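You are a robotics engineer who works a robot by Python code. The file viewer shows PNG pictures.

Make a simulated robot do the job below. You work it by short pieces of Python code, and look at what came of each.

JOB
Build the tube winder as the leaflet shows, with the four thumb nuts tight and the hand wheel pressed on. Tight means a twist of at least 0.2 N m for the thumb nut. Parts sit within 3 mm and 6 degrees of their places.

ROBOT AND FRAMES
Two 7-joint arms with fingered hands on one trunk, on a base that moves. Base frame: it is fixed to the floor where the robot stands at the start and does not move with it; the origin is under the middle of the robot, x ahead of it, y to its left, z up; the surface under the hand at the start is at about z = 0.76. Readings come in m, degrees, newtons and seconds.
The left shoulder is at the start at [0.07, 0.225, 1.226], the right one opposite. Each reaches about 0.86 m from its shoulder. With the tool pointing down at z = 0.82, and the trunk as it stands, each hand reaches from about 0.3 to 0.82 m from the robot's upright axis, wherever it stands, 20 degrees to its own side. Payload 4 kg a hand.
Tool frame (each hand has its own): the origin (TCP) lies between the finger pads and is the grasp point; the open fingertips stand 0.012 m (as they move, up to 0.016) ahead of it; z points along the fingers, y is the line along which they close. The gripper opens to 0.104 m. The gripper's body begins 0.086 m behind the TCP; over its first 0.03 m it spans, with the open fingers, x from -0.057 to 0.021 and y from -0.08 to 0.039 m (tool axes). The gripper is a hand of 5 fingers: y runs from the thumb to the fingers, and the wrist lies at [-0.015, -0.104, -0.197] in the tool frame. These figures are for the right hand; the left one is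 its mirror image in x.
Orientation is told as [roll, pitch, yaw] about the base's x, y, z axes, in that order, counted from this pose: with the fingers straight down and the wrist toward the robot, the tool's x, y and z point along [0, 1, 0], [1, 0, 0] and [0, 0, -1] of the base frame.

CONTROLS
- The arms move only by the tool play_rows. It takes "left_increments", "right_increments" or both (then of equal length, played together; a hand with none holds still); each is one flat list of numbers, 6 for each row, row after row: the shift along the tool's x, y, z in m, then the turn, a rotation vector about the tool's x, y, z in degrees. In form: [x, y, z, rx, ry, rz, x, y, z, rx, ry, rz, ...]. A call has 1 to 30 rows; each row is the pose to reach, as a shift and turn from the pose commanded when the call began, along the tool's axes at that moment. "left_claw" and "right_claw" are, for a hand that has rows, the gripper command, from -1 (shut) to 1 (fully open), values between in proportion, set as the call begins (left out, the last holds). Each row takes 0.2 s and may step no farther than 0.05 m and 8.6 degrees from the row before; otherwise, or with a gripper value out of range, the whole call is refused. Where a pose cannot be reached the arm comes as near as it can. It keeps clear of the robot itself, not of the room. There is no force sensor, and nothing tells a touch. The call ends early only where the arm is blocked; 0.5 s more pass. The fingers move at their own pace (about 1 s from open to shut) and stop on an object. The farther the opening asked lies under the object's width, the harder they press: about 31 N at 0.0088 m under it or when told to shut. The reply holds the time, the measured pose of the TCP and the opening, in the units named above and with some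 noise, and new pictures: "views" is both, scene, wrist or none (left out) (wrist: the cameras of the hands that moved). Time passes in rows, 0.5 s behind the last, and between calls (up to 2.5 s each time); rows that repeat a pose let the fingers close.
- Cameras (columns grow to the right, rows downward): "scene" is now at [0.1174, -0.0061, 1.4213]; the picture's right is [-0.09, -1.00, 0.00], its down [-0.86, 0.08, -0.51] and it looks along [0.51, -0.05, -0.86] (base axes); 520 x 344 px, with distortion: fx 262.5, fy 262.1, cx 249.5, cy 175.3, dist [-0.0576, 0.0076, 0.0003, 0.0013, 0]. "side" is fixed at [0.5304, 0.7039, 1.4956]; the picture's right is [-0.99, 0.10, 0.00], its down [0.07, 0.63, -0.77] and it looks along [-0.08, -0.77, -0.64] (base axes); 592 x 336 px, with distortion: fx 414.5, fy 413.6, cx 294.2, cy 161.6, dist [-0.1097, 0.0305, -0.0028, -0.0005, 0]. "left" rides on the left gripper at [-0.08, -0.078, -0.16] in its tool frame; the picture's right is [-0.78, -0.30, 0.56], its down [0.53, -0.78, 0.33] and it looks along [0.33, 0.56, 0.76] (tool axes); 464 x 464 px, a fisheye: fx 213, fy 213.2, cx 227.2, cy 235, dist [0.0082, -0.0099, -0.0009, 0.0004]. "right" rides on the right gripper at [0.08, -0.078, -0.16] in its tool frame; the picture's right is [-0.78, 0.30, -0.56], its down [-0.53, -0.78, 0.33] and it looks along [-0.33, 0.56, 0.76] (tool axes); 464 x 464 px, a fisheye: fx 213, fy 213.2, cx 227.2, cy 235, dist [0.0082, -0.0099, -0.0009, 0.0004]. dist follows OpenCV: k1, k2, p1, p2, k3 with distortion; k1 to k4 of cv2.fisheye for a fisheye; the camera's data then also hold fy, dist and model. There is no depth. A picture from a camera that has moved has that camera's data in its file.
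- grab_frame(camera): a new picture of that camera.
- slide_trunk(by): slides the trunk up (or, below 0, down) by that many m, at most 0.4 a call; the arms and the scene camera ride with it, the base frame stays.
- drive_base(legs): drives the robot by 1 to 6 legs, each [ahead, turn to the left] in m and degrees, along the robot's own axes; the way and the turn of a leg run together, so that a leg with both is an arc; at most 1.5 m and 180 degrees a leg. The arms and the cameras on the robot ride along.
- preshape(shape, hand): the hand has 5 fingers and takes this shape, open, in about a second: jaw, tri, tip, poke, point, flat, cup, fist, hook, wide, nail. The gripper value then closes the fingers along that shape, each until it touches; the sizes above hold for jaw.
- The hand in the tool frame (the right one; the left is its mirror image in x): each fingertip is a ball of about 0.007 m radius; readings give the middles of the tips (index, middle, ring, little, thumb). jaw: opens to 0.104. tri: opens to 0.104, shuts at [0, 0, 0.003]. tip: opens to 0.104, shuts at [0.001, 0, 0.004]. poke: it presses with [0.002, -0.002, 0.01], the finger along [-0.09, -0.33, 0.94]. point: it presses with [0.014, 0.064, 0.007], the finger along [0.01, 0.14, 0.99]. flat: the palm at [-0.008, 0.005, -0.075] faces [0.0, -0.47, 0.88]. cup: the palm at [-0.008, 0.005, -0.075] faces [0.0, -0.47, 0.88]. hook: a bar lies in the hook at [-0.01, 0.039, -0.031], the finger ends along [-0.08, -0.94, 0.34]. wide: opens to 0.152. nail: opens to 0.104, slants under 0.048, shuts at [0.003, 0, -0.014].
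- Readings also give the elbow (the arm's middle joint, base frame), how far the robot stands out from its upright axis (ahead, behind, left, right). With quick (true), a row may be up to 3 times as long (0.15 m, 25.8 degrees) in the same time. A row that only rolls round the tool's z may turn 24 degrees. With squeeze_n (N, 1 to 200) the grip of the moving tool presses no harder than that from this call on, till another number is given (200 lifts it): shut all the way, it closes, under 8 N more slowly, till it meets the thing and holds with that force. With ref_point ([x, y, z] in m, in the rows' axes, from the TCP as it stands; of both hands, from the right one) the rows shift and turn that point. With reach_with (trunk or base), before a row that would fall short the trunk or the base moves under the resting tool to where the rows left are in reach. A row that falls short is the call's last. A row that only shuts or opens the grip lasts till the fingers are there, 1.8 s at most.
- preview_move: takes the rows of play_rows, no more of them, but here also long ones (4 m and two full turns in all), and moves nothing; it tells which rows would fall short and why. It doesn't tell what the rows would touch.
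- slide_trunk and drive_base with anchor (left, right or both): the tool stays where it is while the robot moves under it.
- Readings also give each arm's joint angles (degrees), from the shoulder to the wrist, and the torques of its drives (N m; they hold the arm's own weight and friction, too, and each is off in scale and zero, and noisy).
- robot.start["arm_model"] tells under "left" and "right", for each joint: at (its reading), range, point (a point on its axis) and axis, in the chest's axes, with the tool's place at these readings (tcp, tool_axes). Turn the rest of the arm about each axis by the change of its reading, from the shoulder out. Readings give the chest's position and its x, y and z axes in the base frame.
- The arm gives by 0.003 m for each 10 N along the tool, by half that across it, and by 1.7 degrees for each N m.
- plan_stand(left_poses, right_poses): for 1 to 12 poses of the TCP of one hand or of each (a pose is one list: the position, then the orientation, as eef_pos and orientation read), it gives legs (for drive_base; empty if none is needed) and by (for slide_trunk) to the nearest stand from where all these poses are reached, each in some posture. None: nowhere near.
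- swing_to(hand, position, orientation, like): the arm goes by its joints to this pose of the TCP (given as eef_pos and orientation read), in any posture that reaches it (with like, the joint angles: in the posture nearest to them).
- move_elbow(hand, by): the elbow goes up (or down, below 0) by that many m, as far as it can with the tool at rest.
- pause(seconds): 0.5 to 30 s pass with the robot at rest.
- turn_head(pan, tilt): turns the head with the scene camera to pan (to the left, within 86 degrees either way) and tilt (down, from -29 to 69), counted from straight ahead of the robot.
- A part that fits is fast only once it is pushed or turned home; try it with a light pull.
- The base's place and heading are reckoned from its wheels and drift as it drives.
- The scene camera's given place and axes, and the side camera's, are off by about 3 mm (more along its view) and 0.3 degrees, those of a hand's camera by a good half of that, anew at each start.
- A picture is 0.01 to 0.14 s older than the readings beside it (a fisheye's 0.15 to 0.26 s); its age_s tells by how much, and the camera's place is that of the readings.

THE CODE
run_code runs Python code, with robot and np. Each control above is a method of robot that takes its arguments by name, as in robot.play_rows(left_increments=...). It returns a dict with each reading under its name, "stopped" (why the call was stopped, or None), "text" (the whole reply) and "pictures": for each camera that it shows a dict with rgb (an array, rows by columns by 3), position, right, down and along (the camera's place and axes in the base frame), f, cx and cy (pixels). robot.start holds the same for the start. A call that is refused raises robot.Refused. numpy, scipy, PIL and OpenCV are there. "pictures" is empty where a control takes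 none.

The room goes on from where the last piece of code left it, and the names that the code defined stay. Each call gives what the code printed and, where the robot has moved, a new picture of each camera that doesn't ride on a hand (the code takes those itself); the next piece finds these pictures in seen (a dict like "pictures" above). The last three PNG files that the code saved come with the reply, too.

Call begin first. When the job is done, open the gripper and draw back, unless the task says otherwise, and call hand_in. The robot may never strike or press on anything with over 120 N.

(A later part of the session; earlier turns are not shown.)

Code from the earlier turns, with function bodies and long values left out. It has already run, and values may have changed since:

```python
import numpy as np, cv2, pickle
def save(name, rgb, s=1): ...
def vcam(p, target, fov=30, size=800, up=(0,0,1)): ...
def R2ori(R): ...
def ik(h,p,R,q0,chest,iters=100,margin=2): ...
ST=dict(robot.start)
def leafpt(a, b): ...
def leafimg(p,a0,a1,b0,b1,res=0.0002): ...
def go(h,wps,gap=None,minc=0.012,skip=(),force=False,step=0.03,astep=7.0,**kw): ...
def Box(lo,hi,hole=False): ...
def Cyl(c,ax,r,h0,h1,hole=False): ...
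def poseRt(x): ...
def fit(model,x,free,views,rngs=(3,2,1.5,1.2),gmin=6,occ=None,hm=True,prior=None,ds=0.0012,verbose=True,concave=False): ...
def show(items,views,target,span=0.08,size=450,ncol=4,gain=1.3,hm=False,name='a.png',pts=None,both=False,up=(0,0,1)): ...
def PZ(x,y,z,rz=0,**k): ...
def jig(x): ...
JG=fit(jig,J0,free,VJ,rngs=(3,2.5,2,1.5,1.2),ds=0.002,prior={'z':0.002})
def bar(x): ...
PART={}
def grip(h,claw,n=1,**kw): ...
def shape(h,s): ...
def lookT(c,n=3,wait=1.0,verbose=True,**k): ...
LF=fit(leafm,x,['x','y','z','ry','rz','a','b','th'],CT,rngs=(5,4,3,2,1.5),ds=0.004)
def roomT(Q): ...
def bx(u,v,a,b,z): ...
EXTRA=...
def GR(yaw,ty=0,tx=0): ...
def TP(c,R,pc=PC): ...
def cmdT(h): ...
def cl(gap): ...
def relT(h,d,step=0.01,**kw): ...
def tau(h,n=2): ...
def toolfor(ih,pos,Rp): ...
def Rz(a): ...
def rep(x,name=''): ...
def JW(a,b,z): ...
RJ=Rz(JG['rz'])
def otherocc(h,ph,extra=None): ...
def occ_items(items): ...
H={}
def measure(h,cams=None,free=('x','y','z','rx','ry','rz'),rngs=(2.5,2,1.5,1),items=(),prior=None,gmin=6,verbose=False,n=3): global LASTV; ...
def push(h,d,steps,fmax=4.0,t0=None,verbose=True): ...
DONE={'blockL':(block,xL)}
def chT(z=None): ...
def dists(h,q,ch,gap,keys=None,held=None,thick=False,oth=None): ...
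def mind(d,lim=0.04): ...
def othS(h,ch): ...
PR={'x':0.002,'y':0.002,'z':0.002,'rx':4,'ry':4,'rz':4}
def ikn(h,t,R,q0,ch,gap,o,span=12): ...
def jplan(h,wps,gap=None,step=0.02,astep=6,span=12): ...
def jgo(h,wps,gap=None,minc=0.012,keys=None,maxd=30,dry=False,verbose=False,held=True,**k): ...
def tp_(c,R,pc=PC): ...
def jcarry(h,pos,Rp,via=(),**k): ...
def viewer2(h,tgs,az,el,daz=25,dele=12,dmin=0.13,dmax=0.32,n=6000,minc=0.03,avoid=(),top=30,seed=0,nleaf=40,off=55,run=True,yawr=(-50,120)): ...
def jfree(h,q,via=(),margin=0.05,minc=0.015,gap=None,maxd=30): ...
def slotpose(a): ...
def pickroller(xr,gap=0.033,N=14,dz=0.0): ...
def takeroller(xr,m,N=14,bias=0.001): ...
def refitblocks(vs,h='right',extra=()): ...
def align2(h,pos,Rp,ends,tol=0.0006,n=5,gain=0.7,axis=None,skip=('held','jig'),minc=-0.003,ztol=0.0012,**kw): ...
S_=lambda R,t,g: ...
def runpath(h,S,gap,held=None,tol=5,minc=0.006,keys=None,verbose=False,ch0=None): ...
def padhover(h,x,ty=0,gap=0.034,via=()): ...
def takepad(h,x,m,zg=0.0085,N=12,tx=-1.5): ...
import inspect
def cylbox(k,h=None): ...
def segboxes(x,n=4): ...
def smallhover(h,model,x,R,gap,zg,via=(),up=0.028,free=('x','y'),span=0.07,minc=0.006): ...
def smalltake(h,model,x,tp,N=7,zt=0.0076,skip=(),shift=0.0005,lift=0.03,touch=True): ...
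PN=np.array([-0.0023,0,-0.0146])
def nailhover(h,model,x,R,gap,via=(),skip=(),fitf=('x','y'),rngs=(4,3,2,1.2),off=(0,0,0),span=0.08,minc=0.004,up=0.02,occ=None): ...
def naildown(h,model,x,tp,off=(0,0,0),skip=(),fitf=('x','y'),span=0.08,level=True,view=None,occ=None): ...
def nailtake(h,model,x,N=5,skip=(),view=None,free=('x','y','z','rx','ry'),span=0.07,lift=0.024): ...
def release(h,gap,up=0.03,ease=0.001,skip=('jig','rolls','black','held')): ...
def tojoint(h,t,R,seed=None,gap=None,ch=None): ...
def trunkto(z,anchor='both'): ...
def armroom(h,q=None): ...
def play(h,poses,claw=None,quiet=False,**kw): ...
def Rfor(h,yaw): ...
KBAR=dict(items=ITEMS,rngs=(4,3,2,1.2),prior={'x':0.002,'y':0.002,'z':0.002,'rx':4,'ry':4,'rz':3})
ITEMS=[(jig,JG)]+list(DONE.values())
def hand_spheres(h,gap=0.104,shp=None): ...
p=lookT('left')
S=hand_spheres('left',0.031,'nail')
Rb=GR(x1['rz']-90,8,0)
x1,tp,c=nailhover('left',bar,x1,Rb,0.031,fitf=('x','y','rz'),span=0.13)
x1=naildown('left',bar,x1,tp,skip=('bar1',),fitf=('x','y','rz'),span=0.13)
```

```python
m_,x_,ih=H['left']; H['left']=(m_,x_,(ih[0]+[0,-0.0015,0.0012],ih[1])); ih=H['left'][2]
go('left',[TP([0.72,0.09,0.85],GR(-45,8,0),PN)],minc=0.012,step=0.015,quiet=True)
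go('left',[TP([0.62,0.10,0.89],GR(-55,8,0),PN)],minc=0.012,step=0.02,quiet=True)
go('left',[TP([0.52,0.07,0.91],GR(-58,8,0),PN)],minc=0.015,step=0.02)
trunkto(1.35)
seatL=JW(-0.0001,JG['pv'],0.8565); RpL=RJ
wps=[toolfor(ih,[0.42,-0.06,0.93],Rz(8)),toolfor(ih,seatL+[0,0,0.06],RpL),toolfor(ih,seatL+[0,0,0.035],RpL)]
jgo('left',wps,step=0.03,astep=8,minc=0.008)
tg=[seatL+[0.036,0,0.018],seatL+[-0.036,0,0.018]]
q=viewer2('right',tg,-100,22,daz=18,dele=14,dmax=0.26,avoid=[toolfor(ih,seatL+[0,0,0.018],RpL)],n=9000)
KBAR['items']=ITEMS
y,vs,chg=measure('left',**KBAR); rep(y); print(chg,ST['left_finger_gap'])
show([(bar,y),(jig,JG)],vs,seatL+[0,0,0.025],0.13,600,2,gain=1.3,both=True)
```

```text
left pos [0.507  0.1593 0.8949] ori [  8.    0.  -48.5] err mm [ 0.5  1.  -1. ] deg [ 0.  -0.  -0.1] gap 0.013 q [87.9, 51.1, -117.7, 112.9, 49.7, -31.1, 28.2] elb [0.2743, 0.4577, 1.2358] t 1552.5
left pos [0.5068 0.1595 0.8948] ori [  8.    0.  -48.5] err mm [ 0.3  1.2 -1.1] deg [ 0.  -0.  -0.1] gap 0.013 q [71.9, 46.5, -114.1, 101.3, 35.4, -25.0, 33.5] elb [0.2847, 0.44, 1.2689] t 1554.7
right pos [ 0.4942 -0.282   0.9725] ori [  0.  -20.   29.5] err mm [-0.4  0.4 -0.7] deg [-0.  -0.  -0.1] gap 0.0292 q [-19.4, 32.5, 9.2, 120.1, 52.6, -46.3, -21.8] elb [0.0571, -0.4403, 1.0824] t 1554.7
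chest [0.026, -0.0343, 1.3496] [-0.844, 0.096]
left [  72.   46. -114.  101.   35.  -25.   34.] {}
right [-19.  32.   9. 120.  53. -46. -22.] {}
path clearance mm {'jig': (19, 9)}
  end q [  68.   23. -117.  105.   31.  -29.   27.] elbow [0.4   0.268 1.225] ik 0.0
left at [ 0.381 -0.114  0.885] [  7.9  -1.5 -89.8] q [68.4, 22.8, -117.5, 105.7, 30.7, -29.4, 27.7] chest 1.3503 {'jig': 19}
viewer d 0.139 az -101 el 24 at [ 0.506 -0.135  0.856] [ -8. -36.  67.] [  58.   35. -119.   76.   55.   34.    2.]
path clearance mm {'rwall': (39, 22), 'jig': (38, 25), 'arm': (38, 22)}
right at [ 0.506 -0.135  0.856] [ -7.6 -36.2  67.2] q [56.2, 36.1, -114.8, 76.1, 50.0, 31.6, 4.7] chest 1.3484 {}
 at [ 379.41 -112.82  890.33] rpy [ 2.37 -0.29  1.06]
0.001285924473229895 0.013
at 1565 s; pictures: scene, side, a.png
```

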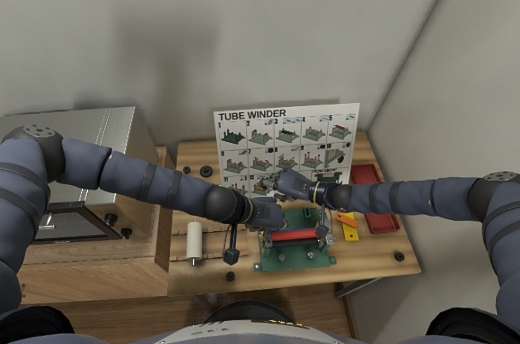

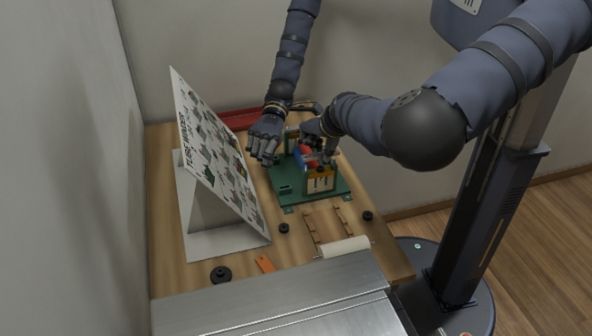

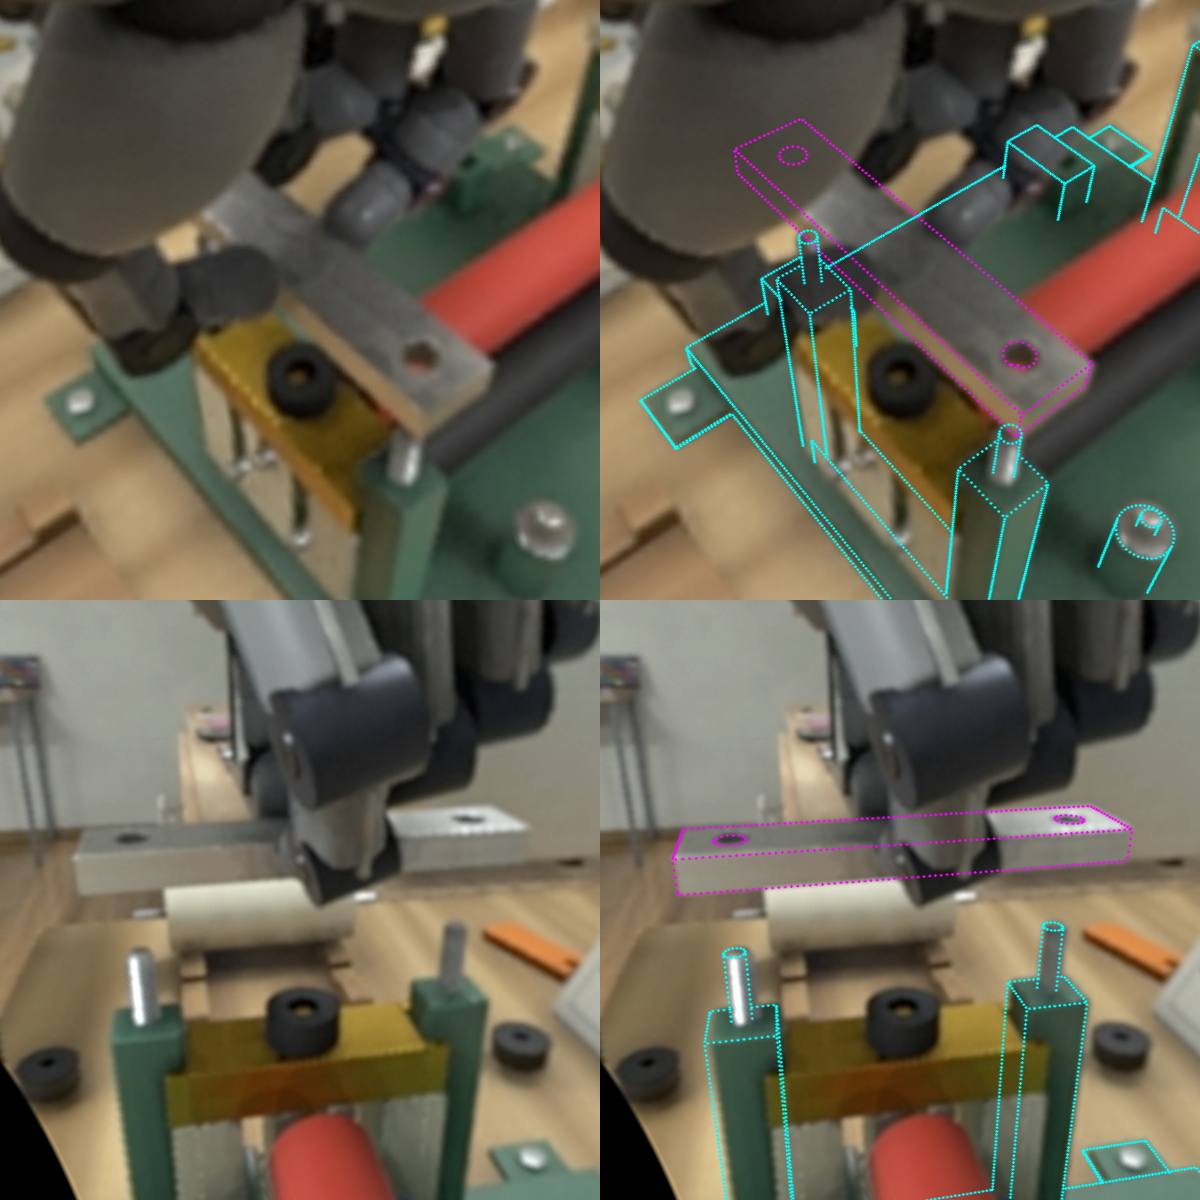

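```python
def posts(x):
    o=[]
    for t in (-1,1):
        u=t*0.036; o.append(Box([u-0.0075,-0.0064,-0.045],[u+0.0075,0.0064,0])); o.append(Cyl([u,0,0],2,x['sr'],-.001,x['zs']))
    return o
def fitposts(side,vs,h,extra=()):
    c=JW(0,side*JG['pv'],0.8548); x=PZ(*c,JG['rz'],sr=0.0025,zs=0.0185)
    return fit(posts,x,['x','y','z','rz'],vs,rngs=(3,2,1.2),occ=otherocc(h,vs[0],occ_items(list(DONE.values())+list(extra))),prior={'x':0.002,'y':0.002,'z':0.001,'rz':0.5})
xp=fitposts(1,vs,'left',[(bar,y)])
seatL=np.array([xp['x'],xp['y'],0.8565])
ok,y,vs=align2('left',seatL+[0,0,0.0200],RpL,[[0.036,0,0],[-0.036,0,0]],**KBAR)
xp=fitposts(1,vs,'left',[(bar,y)]); rep(y)
show([(bar,y),(posts,xp)],vs,seatL+[0,0,0.018],0.12,600,2,gain=1.3,both=True)
```

```text
fit n 401 med 0.3 x=379.03(0.06) y=-112.61(0.14) z=854.50(0.15) rz=1.28(0.22)
  need mm [ -0.37   0.1  -13.84] deg [-2.57  0.27 -1.03] ends [[-0.4, -0.5, -14.0], [-0.4, 0.7, -13.7]] in-hand 0.11 [36, 48]
  need mm [ 0.16 -0.38  0.09] deg [ 0.51 -0.03 -0.21] ends [[0.2, -0.5, 0.1], [0.2, -0.3, 0.1]] in-hand 0.34 [32, 47]
fit n 348 med 0.31 x=379.05(0.07) y=-112.54(0.17) z=854.56(0.17) rz=1.29(0.25)
 at [ 378.87 -112.23  876.41] rpy [-0.51  0.03  0.35]
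at 1567 s; pictures: scene, side, a.png
```

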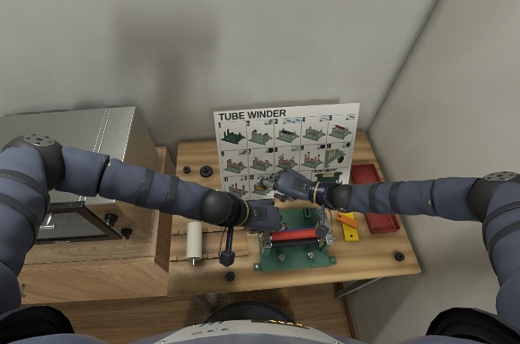

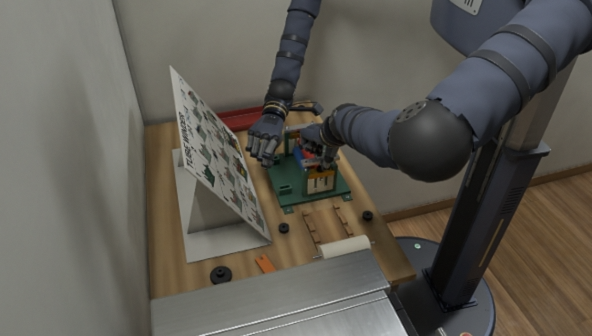

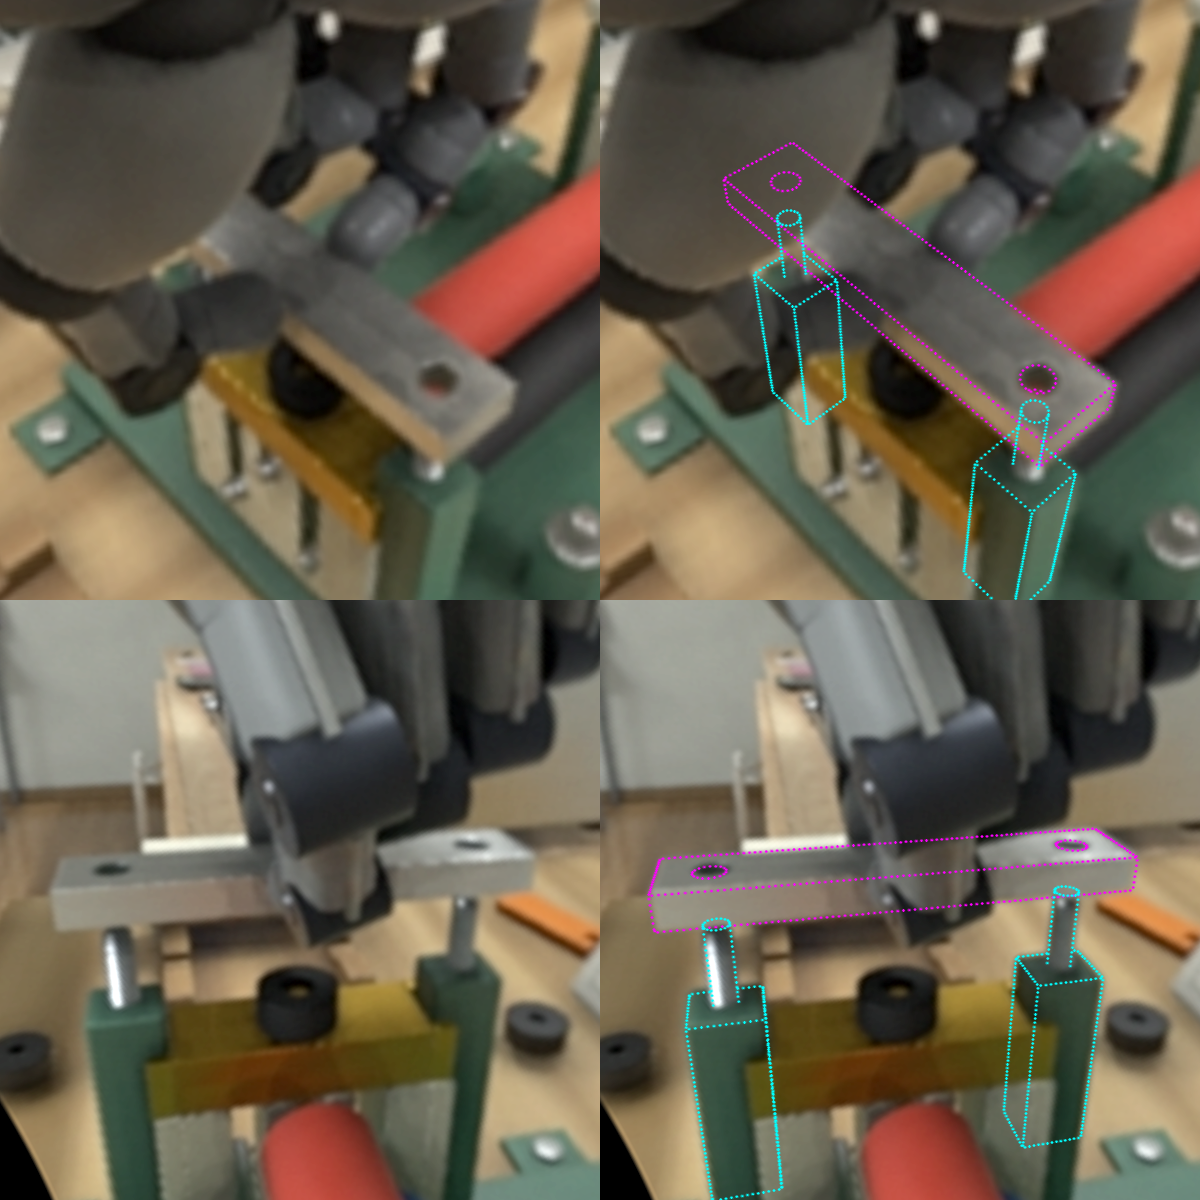

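```python
t0=tau('left',2)
relT('left',[0,-0.0004,-0.0012],minc=-0.01,skip=('held','jig'),quiet=True)
print(push('left',[0,0,-1],[0.0015,0.0015,0.0015,0.0015,0.0015],fmax=2.2,t0=t0))
y,vs,chg=measure('left',**KBAR); rep(y); print(chg)
show([(bar,y),(posts,xp)],vs,seatL+[0,0,0.015],0.12,600,2,gain=1.3,both=True)
```

```text
1.5 mm F [ 0.2 -0.8 -1. ] lag [-0.7  0.1  0.8] gap 0.013
  3.0 mm F [ 0.1 -0.4 -1. ] lag [0.7 0.6 0.8] gap 0.013
  4.5 mm F [-0.1 -0.2  0. ] lag [-0.2  1.1  0.7] gap 0.013
  6.0 mm F [-0.5  0.3  0.1] lag [-0.2  1.2  1.2] gap 0.013
  7.5 mm F [-0.1 -0.1 -0.5] lag [1.2 0.2 0.9] gap 0.013
(True, 0.0075)
 at [ 379.21 -113.09  868.04] rpy [-0.85  0.1   0.29]
0.0001305897508997813
at 1575 s; pictures: scene, side, a.png
```

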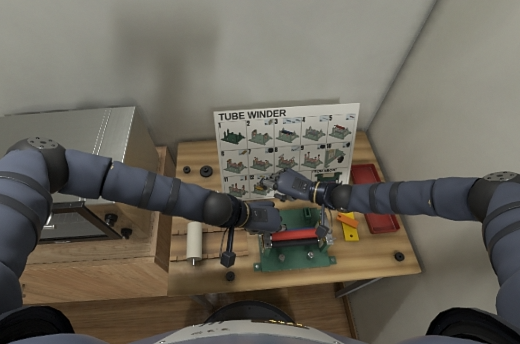

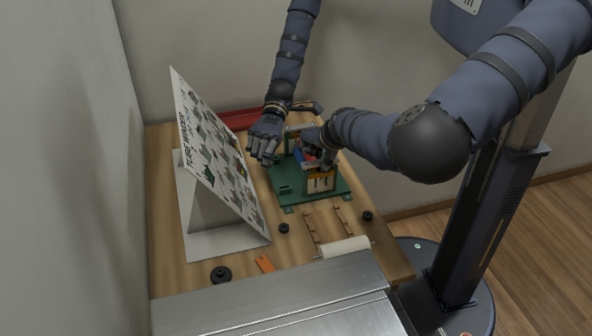

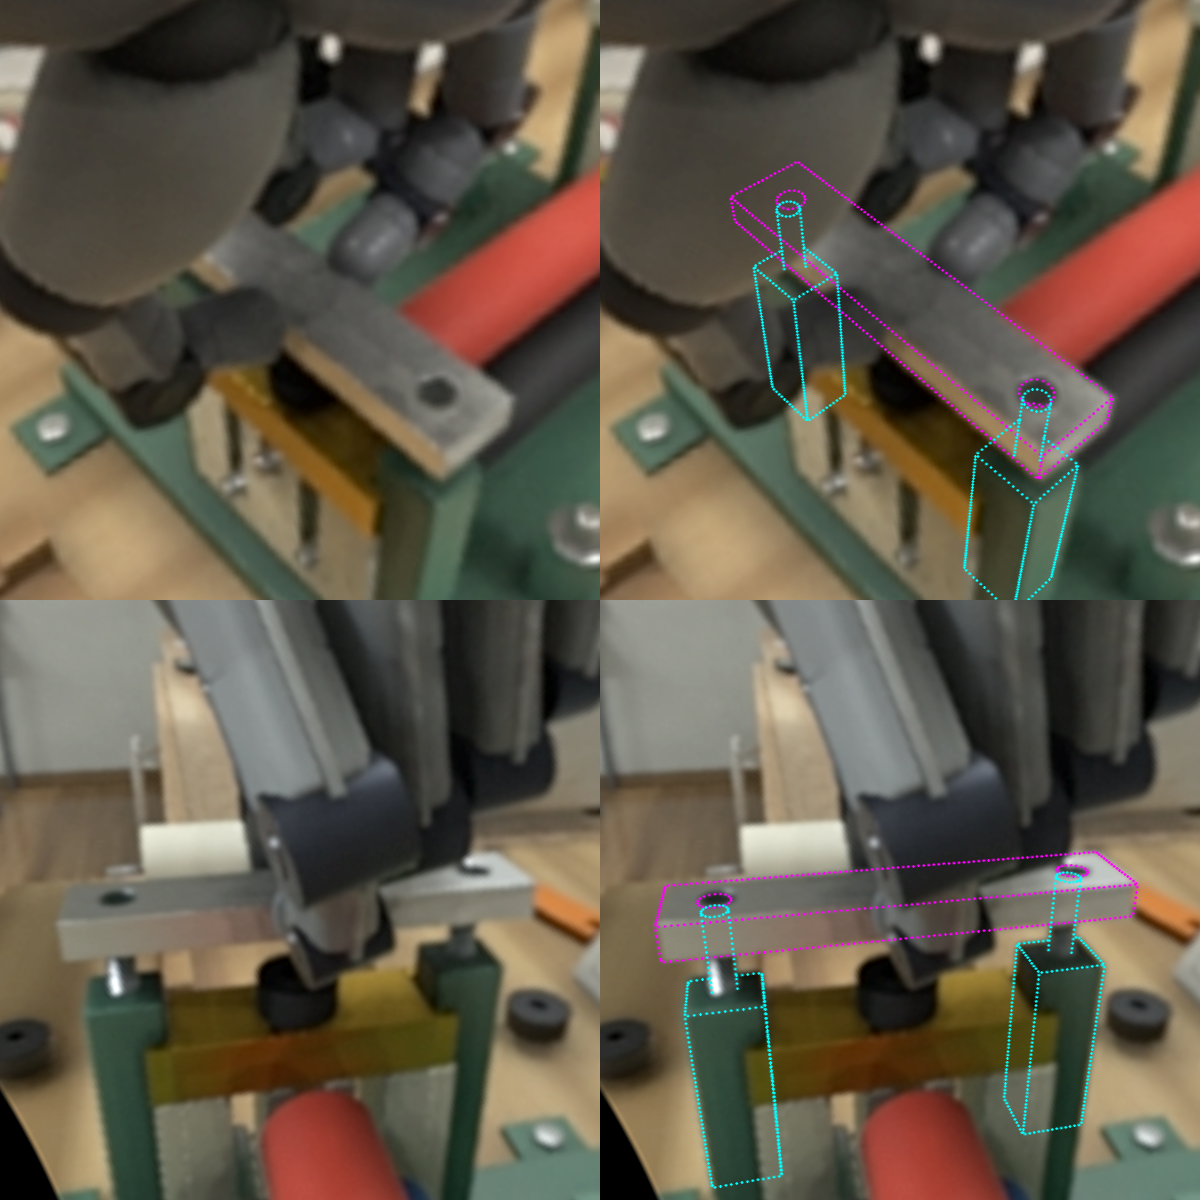

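```python
print(push('left',[0,0,-1],[0.003,0.003,0.002,0.0015,0.001,0.001,0.001,0.001],fmax=2.5,t0=t0))
y,vs,chg=measure('left',**KBAR); rep(y)
if y['z']<0.858:
    release('left',0.03,0.04)
    vs=[lookT('left'),lookT('right')]
    y=fit(bar,y,['x','y','z','rx','ry','rz'],vs,rngs=(3,2,1.2),occ=occ_items(ITEMS),prior=PR); rep(y)
show([(bar,y),(jig,JG)],vs,seatL+[0,0,0.005],0.12,600,2,gain=1.3,both=True)
```

```text
3.0 mm F [-0.2 -0.1 -0.4] lag [1.5 0.9 0.7] gap 0.013
  6.0 mm F [-0.4 -0.2 -0.5] lag [ 0.3 -0.3 -0.6] gap 0.013
  8.0 mm F [ 0.1 -1.5 -2.5] lag [-1.5 -0.9 -0.9] gap 0.013
  9.5 mm F [-0.3  0.5  0.5] lag [-0.1 -0.5  0.3] gap 0.013
  10.5 mm F [-0.4 -0.1 -0.6] lag [-1.1  0.2 -0.5] gap 0.013
  11.5 mm F [ 0.3 -1.3 -2.1] lag [ 0.8 -0.4 -0.2] gap 0.0131
  12.5 mm F [-0.1 -0.9 -2.9] lag [ 0.9 -0.4  0.2] gap 0.0131
(False, 0.0125)
 at [ 379.07 -113.72  856.57] rpy [ 1.19 -0.12  0.43]
loc left 34 med 0.037 d [-0.26  0.18  0.3 ] [-0.11 -0.05  0.06] tool-cmd(T) mm [ 0.63 -1.45 -0.17] [ 0.01 -0.02  0.33]
loc right 48 med 0.05 d [ 0.27  0.19 -0.76] [-0.08 -0.01 -0.1 ] tool-cmd(T) mm [ 0.23  1.28 -0.23] [ 0.07  0.23 -0.08]
fit n 482 med 0.17 x=378.41(0.13) y=-113.23(0.09) z=856.42(0.06) rx=1.86(0.39) ry=-0.24(0.14) rz=0.03(0.18)
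 at [ 378.41 -113.23  856.42] rpy [ 1.05 -0.1   0.36]
at 1589 s; pictures: scene, side, a.png
```

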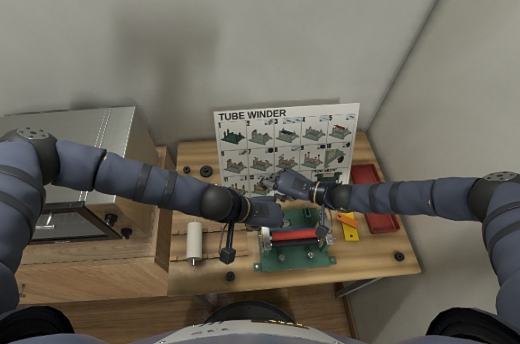

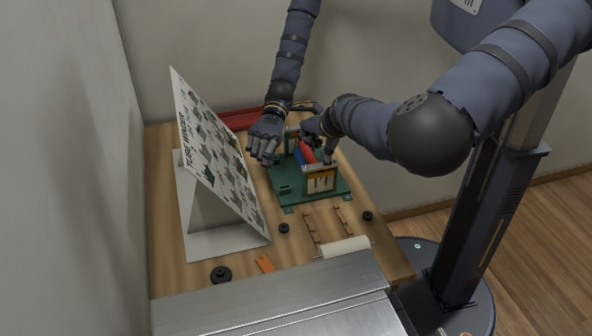

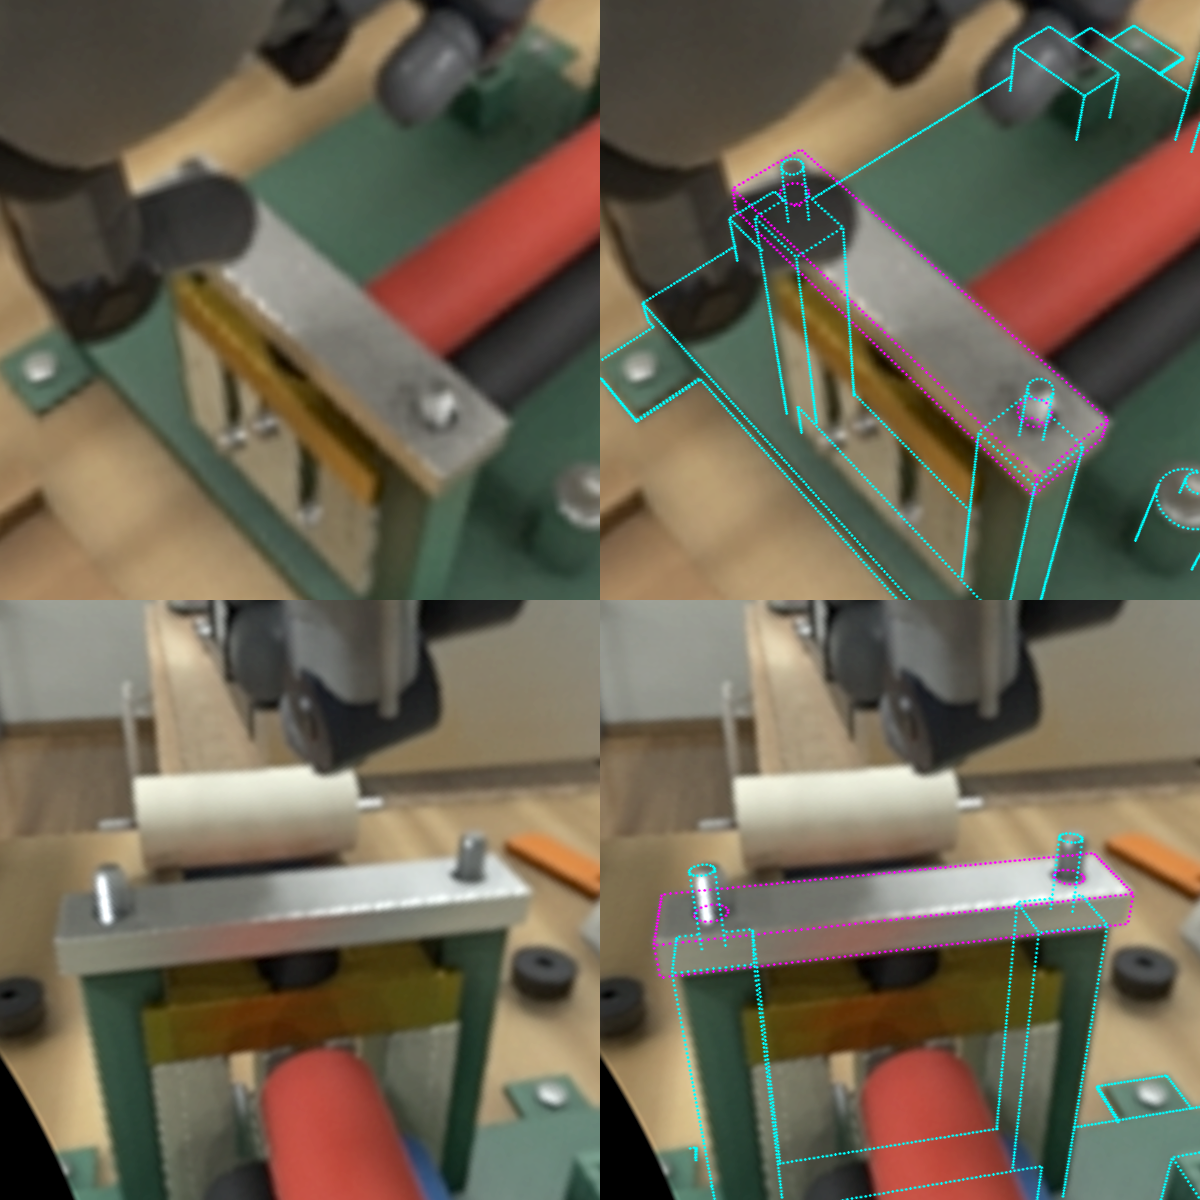

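```python
DONE['barL']=(bar,dict(y)); ITEMS=[(jig,JG)]+list(DONE.values()); EXTRA['jig'].append(bx(0.3784,-0.1132,0.046,0.0095,0.864))
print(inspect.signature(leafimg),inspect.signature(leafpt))
pr=vs[1]
n2=PART['nut2'][1]; n1=PART['nut1'][1]
show([],[pr,vs[0]],[n2['x'],n2['y'],0.766],0.05,500,2,gain=1.8,name='b.png')
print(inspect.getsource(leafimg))
```

```text
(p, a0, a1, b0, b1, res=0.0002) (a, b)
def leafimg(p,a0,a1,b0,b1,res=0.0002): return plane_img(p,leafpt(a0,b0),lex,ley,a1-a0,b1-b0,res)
at 1589 s; pictures: b.png
```

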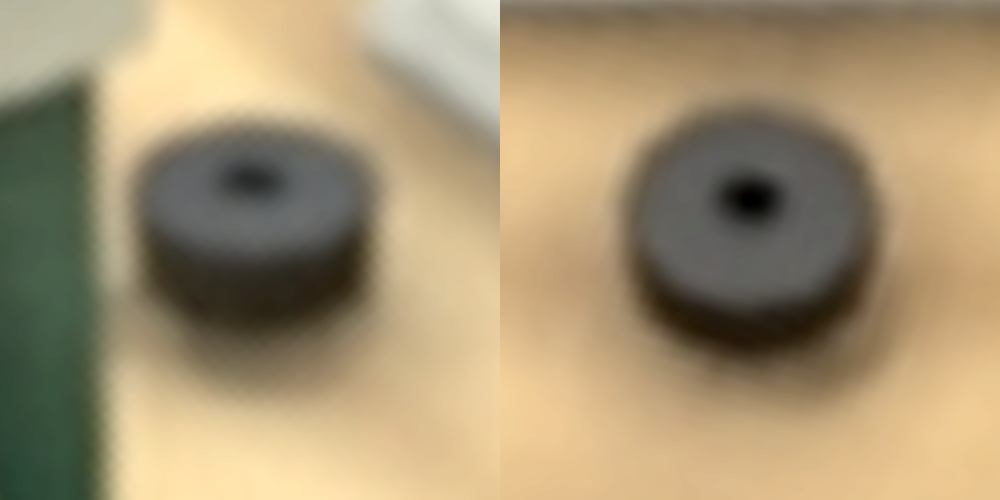

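```python
t,R=cmdT('left'); jgo('left',[(t+[0,0,0.03],R),tp_([0.42,0.06,0.95],GR(-60,5,0),PN)],minc=0.01)
Rl,tl=poseRt(LF); c9=tl+Rl@np.array([0.125,-0.10,0]); print(c9,Rl[:,2])
q=viewer2('right',[c9+[0,0.05,0],c9+[0,-0.06,0]],180,25,daz=25,dele=20,dmin=0.13,dmax=0.25,nleaf=20,off=45,n=12000,minc=0.025,yawr=(-60,130))
p=lookT('right',n=5)
v=vcam(p,c9,fov=2*np.degrees(np.arctan(0.11/np.linalg.norm(c9-p['position']))),size=1200); save('a.png',np.clip(v['rgb']*1.15,0,255).astype(np.uint8)[250:950])
```

```text
path clearance mm {'jig': (33, 0), 'arm': (39, 0)}
  end q [  69.   56. -111.  123.   27.  -36.   39.] elbow [0.313 0.426 1.268] ik 0.0
left at [0.423 0.062 0.936] [  5.  -0. -60.] q [68.3, 55.6, -110.8, 122.9, 27.0, -36.0, 39.1] chest 1.3491 {}
[ 0.5942 -0.3032  0.8737] [-0.8655 -0.0114  0.5009]
viewer d 0.176 az 182 el 16 at [ 0.62  -0.34   0.951] [-37. -60.  48.] [  7.  21. -10.  70. -15.  34.  20.]
path clearance mm {'leaf': (20, 20), 'gus': (24, 20), 'jig': (32, 20)}
right at [ 0.62  -0.34   0.951] [-37.1 -59.9  47.7] q [7.2, 21.9, -11.3, 69.6, -13.8, 34.3, 18.8] chest 1.3487 {'leaf': 21, 'gus': 24}
loc right 86 med 0.075 d [-0.76  1.86  0.42] [-0.02  0.05  0.05] tool-cmd(T) mm [-0.29  1.62 -0.19] [-0.02  0.09 -0.1 ]
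at 1598 s; pictures: scene, side, a.png
```

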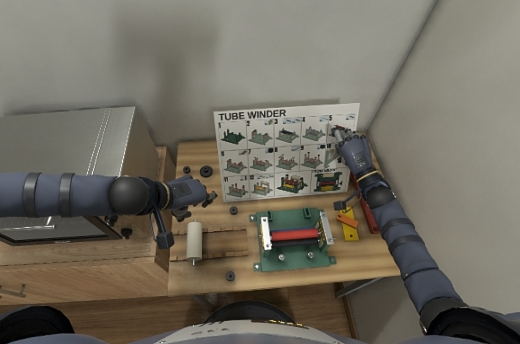

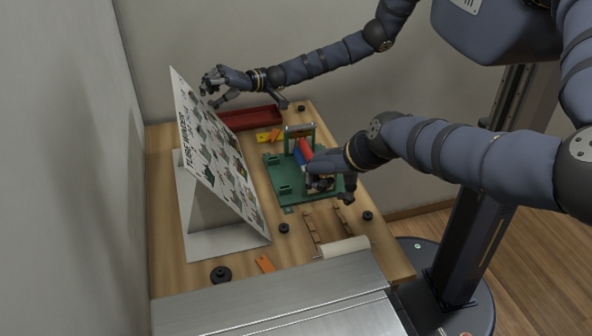

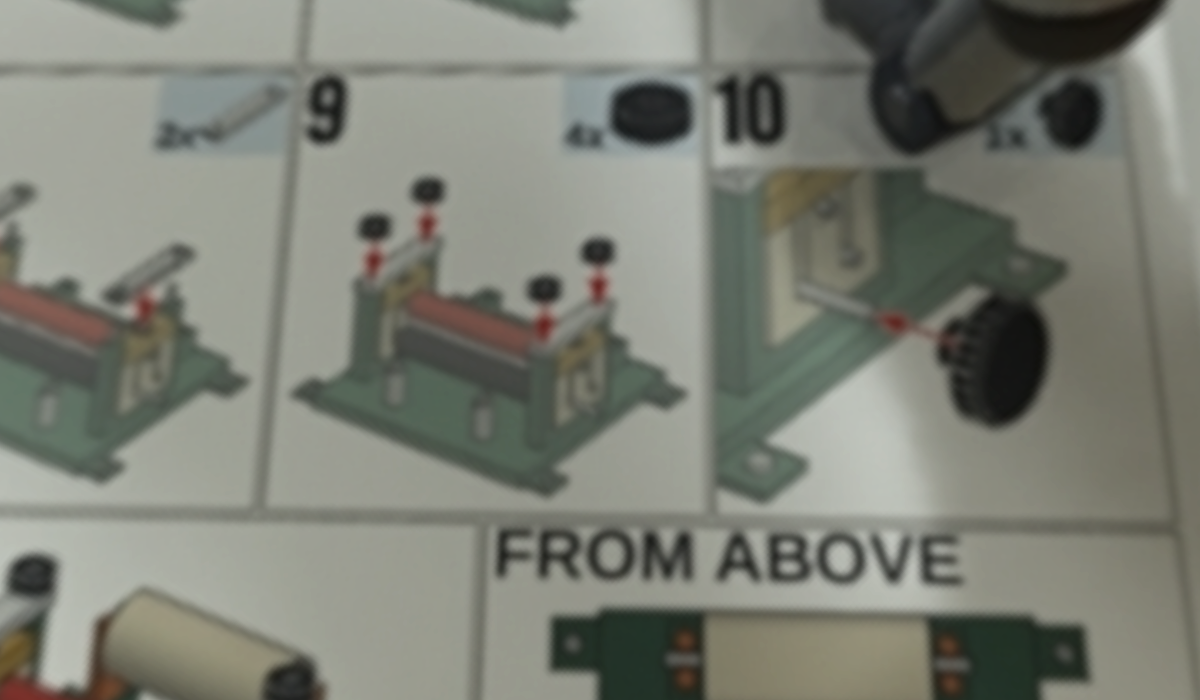

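```python
t,R=cmdT('right'); jgo('right',[(t+[-0.06,0,0.02],R)],minc=0.01)
qR=tojoint('right',*tp_([0.44,-0.40,0.97],GR(20,0,-20)),seed=[-20,30,7,117,50,-45,-20]); jfree('right',qR)
shape('left','tip'); shape('right','tip'); grip('left',cl(0.036),1,quiet=True); grip('right',cl(0.036),1,quiet=True)
STUD={'LF':JW(-0.0358,JG['pv'],0.8735),'LB':JW(0.0362,JG['pv'],0.8735),'RF':JW(-0.0359,-JG['pv'],0.8735),'RB':JW(0.0361,-JG['pv'],0.8735)}
def yawscan(h,c,z,yaws,seed):
    ch=chT(z); q=np.array(seed,float); out=[]
    far=(np.array([[9,9,9.]]),np.array([0.01]))
    for yaw in yaws:
        t,R=tp_(c,GR(yaw)); q,e=ik(h,t,R,q,ch,margin=6)
        if e<1e-3: q,e=ikn(h,t,R,q,ch,0.03,far)
        d=dists(h,q,ch,0.03); d.pop('jig'); d.pop('black'); k=min(d,key=lambda k:d[k].min())
        out.append('%d:%s%d'%(yaw,k[:4] if e<1e-3 else 'IK',d[k].min()*1000))
    return ' '.join(out)
for z in (1.35,1.42):
  for k,h,sg in [('LF','left',1),('LB','left',1),('RF','right',-1),('RB','right',-1),('RB','left',1),('RF','left',1)]:
    c=STUD[k]+[0,0,0.002]; seed=[50,25,-90,100,25,-35,20] if h=='left' else [-10,28,-5,110,45,-70,-40]
    print(z,k,h,yawscan(h,c,z,[-sg*a for a in range(45,-76,-20)],seed)); print('       ',yawscan(h,c,z,[-sg*a for a in range(65,186,20)],seed))
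```

```text
path clearance mm {'leaf': (21, 0), 'gus': (25, 0), 'jig': (31, 0)}
  end q [ -5.  25.  -8.  85. -13.  30.  19.] elbow [ 0.05  -0.405  1.048] ik 0.0
right at [ 0.56  -0.34   0.971] [-37.1 -59.9  47.7] q [-5.2, 25.2, -7.6, 85.5, -12.2, 29.9, 18.8] chest 1.3487 {}
right ik 0.0 [-15.  21.  22. 116.  59. -60. -39.] {}
path clearance mm {}
right at [ 0.439 -0.4    0.973] [  0. -20.  20.] q [-15.7, 22.8, 20.8, 115.7, 59.5, -58.0, -37.3] chest 1.349 {}
1.35 LF left -45:self86 -25:self71 -5:self64 15:self36 35:self8 55:IK-27 75:IK-27
        -65:oven88 -85:roll96 -105:roll96 -125:roll97 -145:roll98 -165:roll100 -185:self91
1.35 LB left -45:oven86 -25:self92 -5:self67 15:self42 35:self23 55:IK-30 75:IK-29
        -65:oven90 -85:roll96 -105:roll96 -125:roll97 -145:roll98 -165:self97 -185:self81
1.35 RF right 45:rwal105 25:self96 5:self49 -15:self20 -35:self-2 -55:self0 -75:self0
        65:rwal77 85:rwal77 105:rwal78 125:rwal66 145:rwal57 165:rwal51 185:rwal41
1.35 RB right 45:tabl107 25:self98 5:self62 -15:self43 -35:self26 -55:self16 -75:self10
        65:rwal80 85:rwal74 105:rwal77 125:rwal71 145:rwal65 165:rwal67 185:rwal73
1.35 RB left -45:self36 -25:self24 -5:self10 15:IK-8 35:IK0 55:IK4 75:IK9
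        -65:self52 -85:self64 -105:self59 -125:self43 -145:IK40 -165:IK42 -185:IK34
1.35 RF left -45:self23 -25:self7 -5:self-9 15:IK-26 35:IK-12 55:IK9 75:IK8
        -65:self44 -85:self61 -105:self66 -125:self50 -145:self37 -165:IK25 -185:IK22
1.42 LF left -45:roll99 -25:self83 -5:self60 15:self40 35:self18 55:self-2 75:IK-28
        -65:roll97 -85:roll96 -105:roll96 -125:roll97 -145:roll98 -165:self86 -185:self69
1.42 LB left -45:roll101 -25:self80 -5:self56 15:self37 35:self16 55:self-1 75:self-19
        -65:roll98 -85:roll96 -105:roll96 -125:roll97 -145:self91 -165:self71 -185:self47
1.42 RF right 45:tabl107 25:self85 5:self46 -15:self8 -35:self-3 -55:self-1 -75:self0
        65:rwal86 85:rwal73 105:rwal78 125:rwal77 145:rwal72 165:rwal69 185:rwal69
1.42 RB right 45:tabl107 25:self88 5:self47 -15:self20 -35:self3 -55:self3 -75:self2
        65:rwal98 85:rwal86 105:rwal86 125:rwal94 145:rwal98 165:rwal100 185:rwal105
1.42 RB left -45:self17 -25:self2 -5:IK-5 15:IK-7 35:IK-13 55:IK-13 75:IK8
        -65:self40 -85:self44 -105:self35 -125:IK20 -145:IK25 -165:IK28 -185:IK30
1.42 RF left -45:self10 -25:self-7 -5:IK-25 15:IK-26 35:IK-16 55:IK-18 75:IK-23
        -65:self32 -85:self47 -105:self45 -125:self30 -145:IK6 -165:IK9 -185:IK11
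at 1609 s; pictures: scene, side
```

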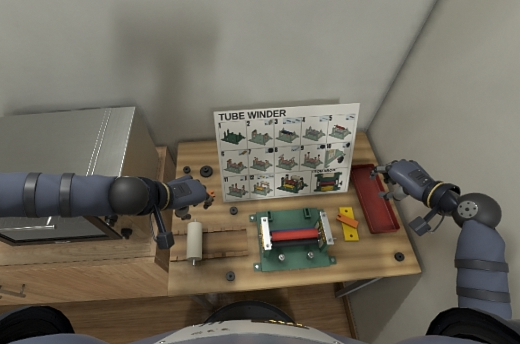

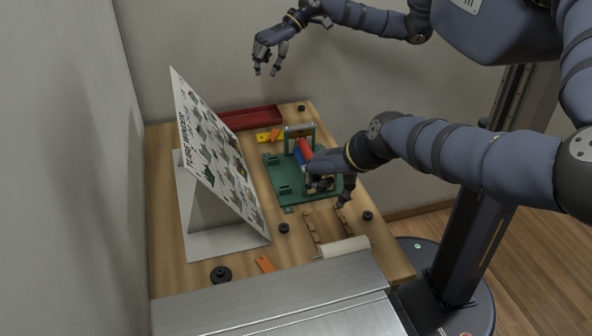

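```python
def nut(x): return [Cyl([0,0,0],2,x['r'],x['hn'],x['h']),Cyl([0,0,0],2,x['rn'],0,x['hn']+0.001),Cyl([0,0,0],2,x['ri'],0,x['h'],True)]
NUT=dict(r=0.0125,h=0.0127,hn=0.0036,rn=0.006,ri=0.0029)
n=PART['nut2'][1]; xn=PZ(n['x'],n['y'],0.761,**NUT)
S=hand_spheres('left',0.036,'tip')
for yaw in (-50,-70,-90):
    t,R=tp_([xn['x'],xn['y'],0.7692],GR(yaw)); print(yaw,mind({kk:v-S[:,3] for kk,v in roomT(S[:,:3]@R.T+t).items() if kk not in ('nut2','table')},0.03))
xn,tp,p=smallhover('left',nut,xn,GR(-75),0.037,0.0082,via=[tp_([0.47,-0.01,0.91],GR(-70))])
```

```text
-50 {'leaf': 8, 'gus': 23, 'rolls': 28}
-70 {'leaf': 5, 'gus': 27}
-90 {'leaf': 7, 'gus': 27}
path clearance mm {'table': (29, 7), 'leaf': (19, 7), 'gus': (39, 7), 'nut2': (23, 7)}
  end q [  74.   19. -138.   78.   77.    1.    5.] elbow [0.414 0.247 1.25 ] ik 0.0002
left at [ 0.493 -0.026  0.801] [  0.   0. -75.] q [74.4, 18.7, -137.7, 77.8, 69.7, 0.8, 11.9] chest 1.349 {'table': 29, 'leaf': 20, 'nut2': 22}
loc left 72 med 0.036 d [-0.14  0.12  0.43] [-0.06 -0.08 -0.03] tool-cmd(T) mm [-0.02  0.26 -0.37] [-0.    0.05  0.03]
[[498.7 -50.3 796.4]
 [486.1   0.5 798.3]]
fit n 104 med 0.19 x=492.66(0.23) y=-26.37(0.23)
at 1613 s; pictures: scene, side, a.png
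```

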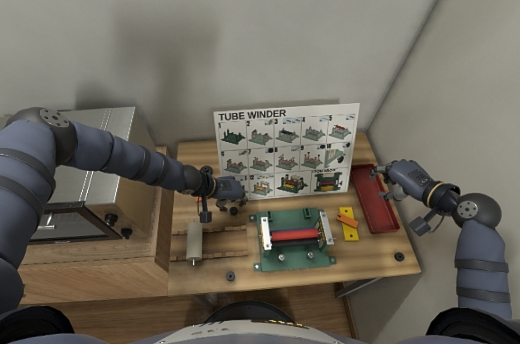

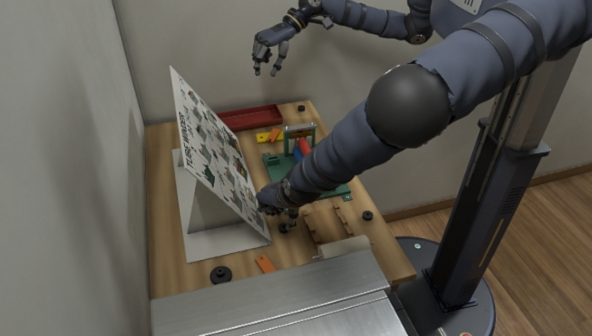

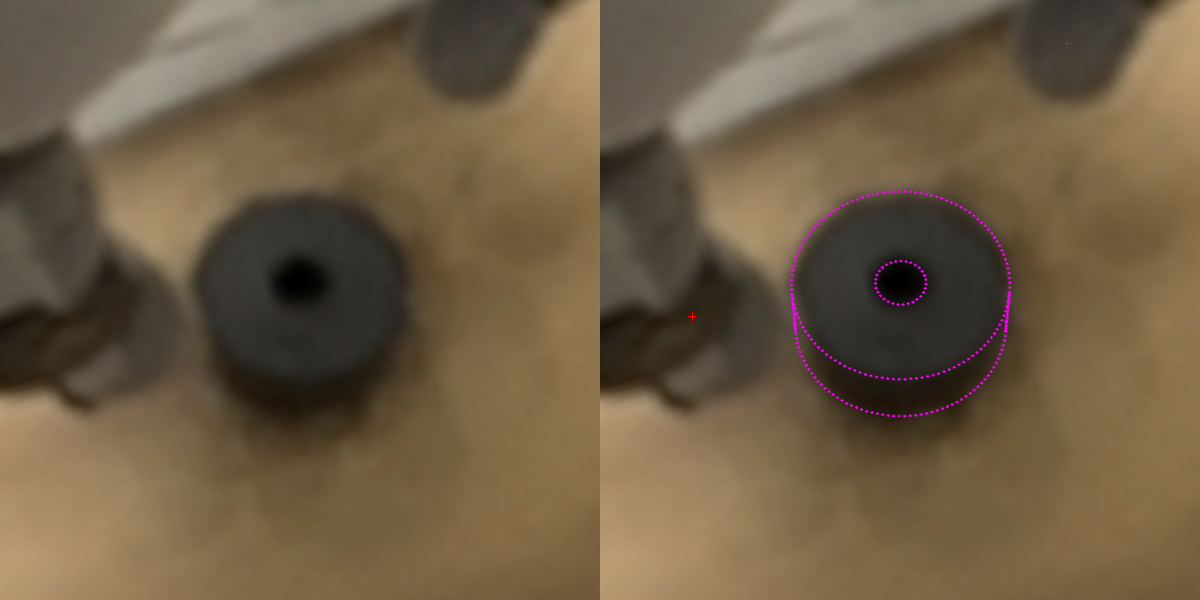

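```python
y=smalltake('left',nut,xn,tp,N=7,zt=0.0078,skip=('nut2',)); EXTRA.pop('nut2')
```

```text
loc left 65 med 0.031 d [-0.11  0.12 -0.22] [-0.08  0.04  0.01] tool-cmd(T) mm [0.98 0.26 1.37] [ 0.2  -0.17 -0.02]
fit n 100 med 0.25 x=492.72(0.27) y=-26.43(0.26)
miss [-0.9 -0.1 -1.8] [[500.1 -52.2 773.5]
 [487.5  -1.4 773.6]]
  3.8 mm F [ 0.1 -0.8 -4. ] lag [-0.3  0.5  1.1] gap 0.0378
left pos [0.4921 0.0546 0.7726] ori [  0.   -2.1 -65.4] err mm [-0.3  0.7  0.6] deg [ 0. -0.  0.] gap 0.0171 q [70.6, 16.4, -139.8, 71.6, 68.7, 6.7, 13.1] elb [0.3671, 0.3003, 1.2266] t 1620.5
loc left 65 med 0.037 d [-0.55  0.5   0.38] [-0.13 -0.08  0.08] tool-cmd(T) mm [0.39 0.69 1.16] [-0.15 -0.04  0.01]
fit n 65 med 0.31 x=492.57(0.32) y=-26.56(0.46)
[[497.  -42.5 770. ]
 [487.6  -8.8 769.4]]
loc left 71 med 0.032 d [0.23 0.64 1.15] [-0.09 -0.09  0.04] tool-cmd(T) mm [1.13 0.08 0.06] [-0.18 -0.09  0.04]
gap 0.0172
at 1624 s; pictures: scene, side, a.png
```

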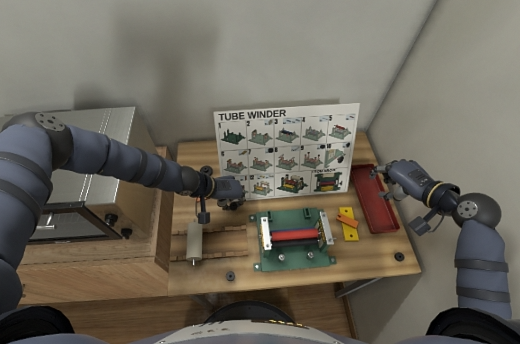

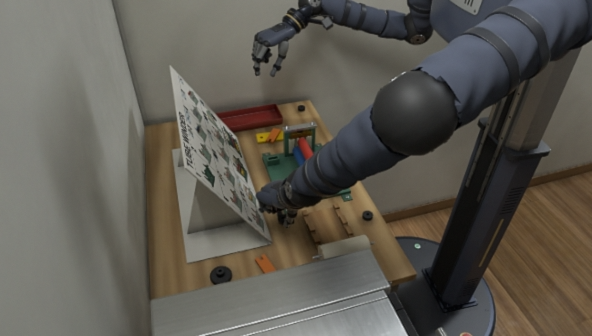

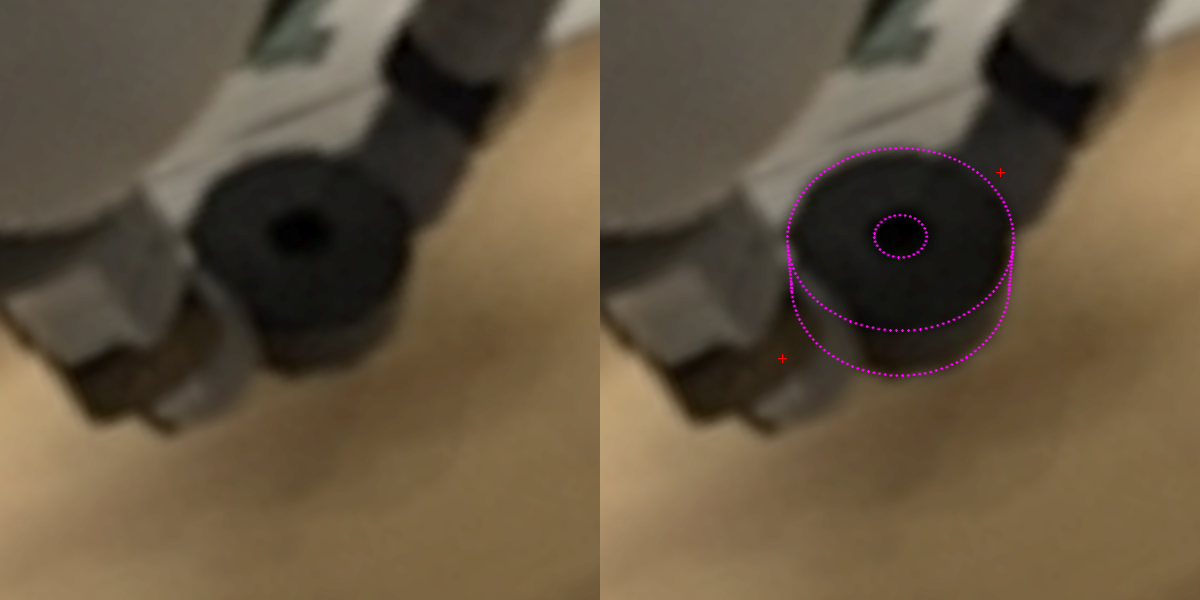

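```python
ih=H['left'][2]; Y0=-15
def nutpose(h,c,yaw):
    "tool pose that holds the nut level with its base at c and the tool at this yaw"
    ih=H[h][2]; Rt=ih[1].T; a=R2ori(Rt)[2]; Rp=Rz(yaw-a); return toolfor(ih,c,Rp),Rp
c=STUD['LB']+[0,0,0.015]
jgo('left',[nutpose('left',[0.485,-0.03,0.89],-70)[0],nutpose('left',c+[0,0,0.03],-50)[0],nutpose('left',c,-40)[0]],step=0.03,astep=8,minc=0.008)
av=[nutpose('left',STUD['LB']-[0,0,0.01],a)[0] for a in (-185,-150,-110,-70,-15,-40)]
q=viewer2('right',[STUD['LB']+[0,0,-0.004],STUD['LB']+[0,0,0.006]],-105,8,daz=25,dele=7,dmax=0.28,avoid=av,n=12000,minc=0.025)
KN=dict(items=ITEMS,rngs=(3,2,1.2),free=('x','y','z','rx','ry'),prior={'x':0.002,'y':0.002,'z':0.001,'rx':4,'ry':4},verbose=False)
y,vs,chg=measure('left',**KN); rep(y); print(chg)
show([(nut,y),(jig,JG)],vs,c,0.06,600,2,gain=1.8,both=True)
```

```text
path clearance mm {'table': (29, 0), 'leaf': (20, 0), 'gus': (39, 0), 'jig': (15, 9)}
  end q [ 47.  24. -93. 109.  11. -63.  63.] elbow [0.341 0.277 1.138] ik 0.0001
left at [ 0.415 -0.114  0.901] [ -0.   -2.2 -40. ] q [44.2, 24.2, -90.2, 109.2, 10.4, -63.7, 60.9] chest 1.3497 {'jig': 15}
viewer d 0.146 az -113 el 14 at [ 0.554 -0.227  0.876] [-35. -32.  59.] [  7.  33. -38.  86. -34.   7.  35.]
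path clearance mm {'leaf': (21, 18), 'jig': (27, 18)}
right at [ 0.554 -0.227  0.876] [-34.6 -32.   58.9] q [8.0, 33.8, -38.9, 86.2, -28.3, 6.2, 30.0] chest 1.3497 {'leaf': 22, 'jig': 28}
 at [ 413.34 -112.13  888.16] rpy [-1.79 -1.11 35.18]
0.0008015772503241949
at 1633 s; pictures: scene, side, a.png
```

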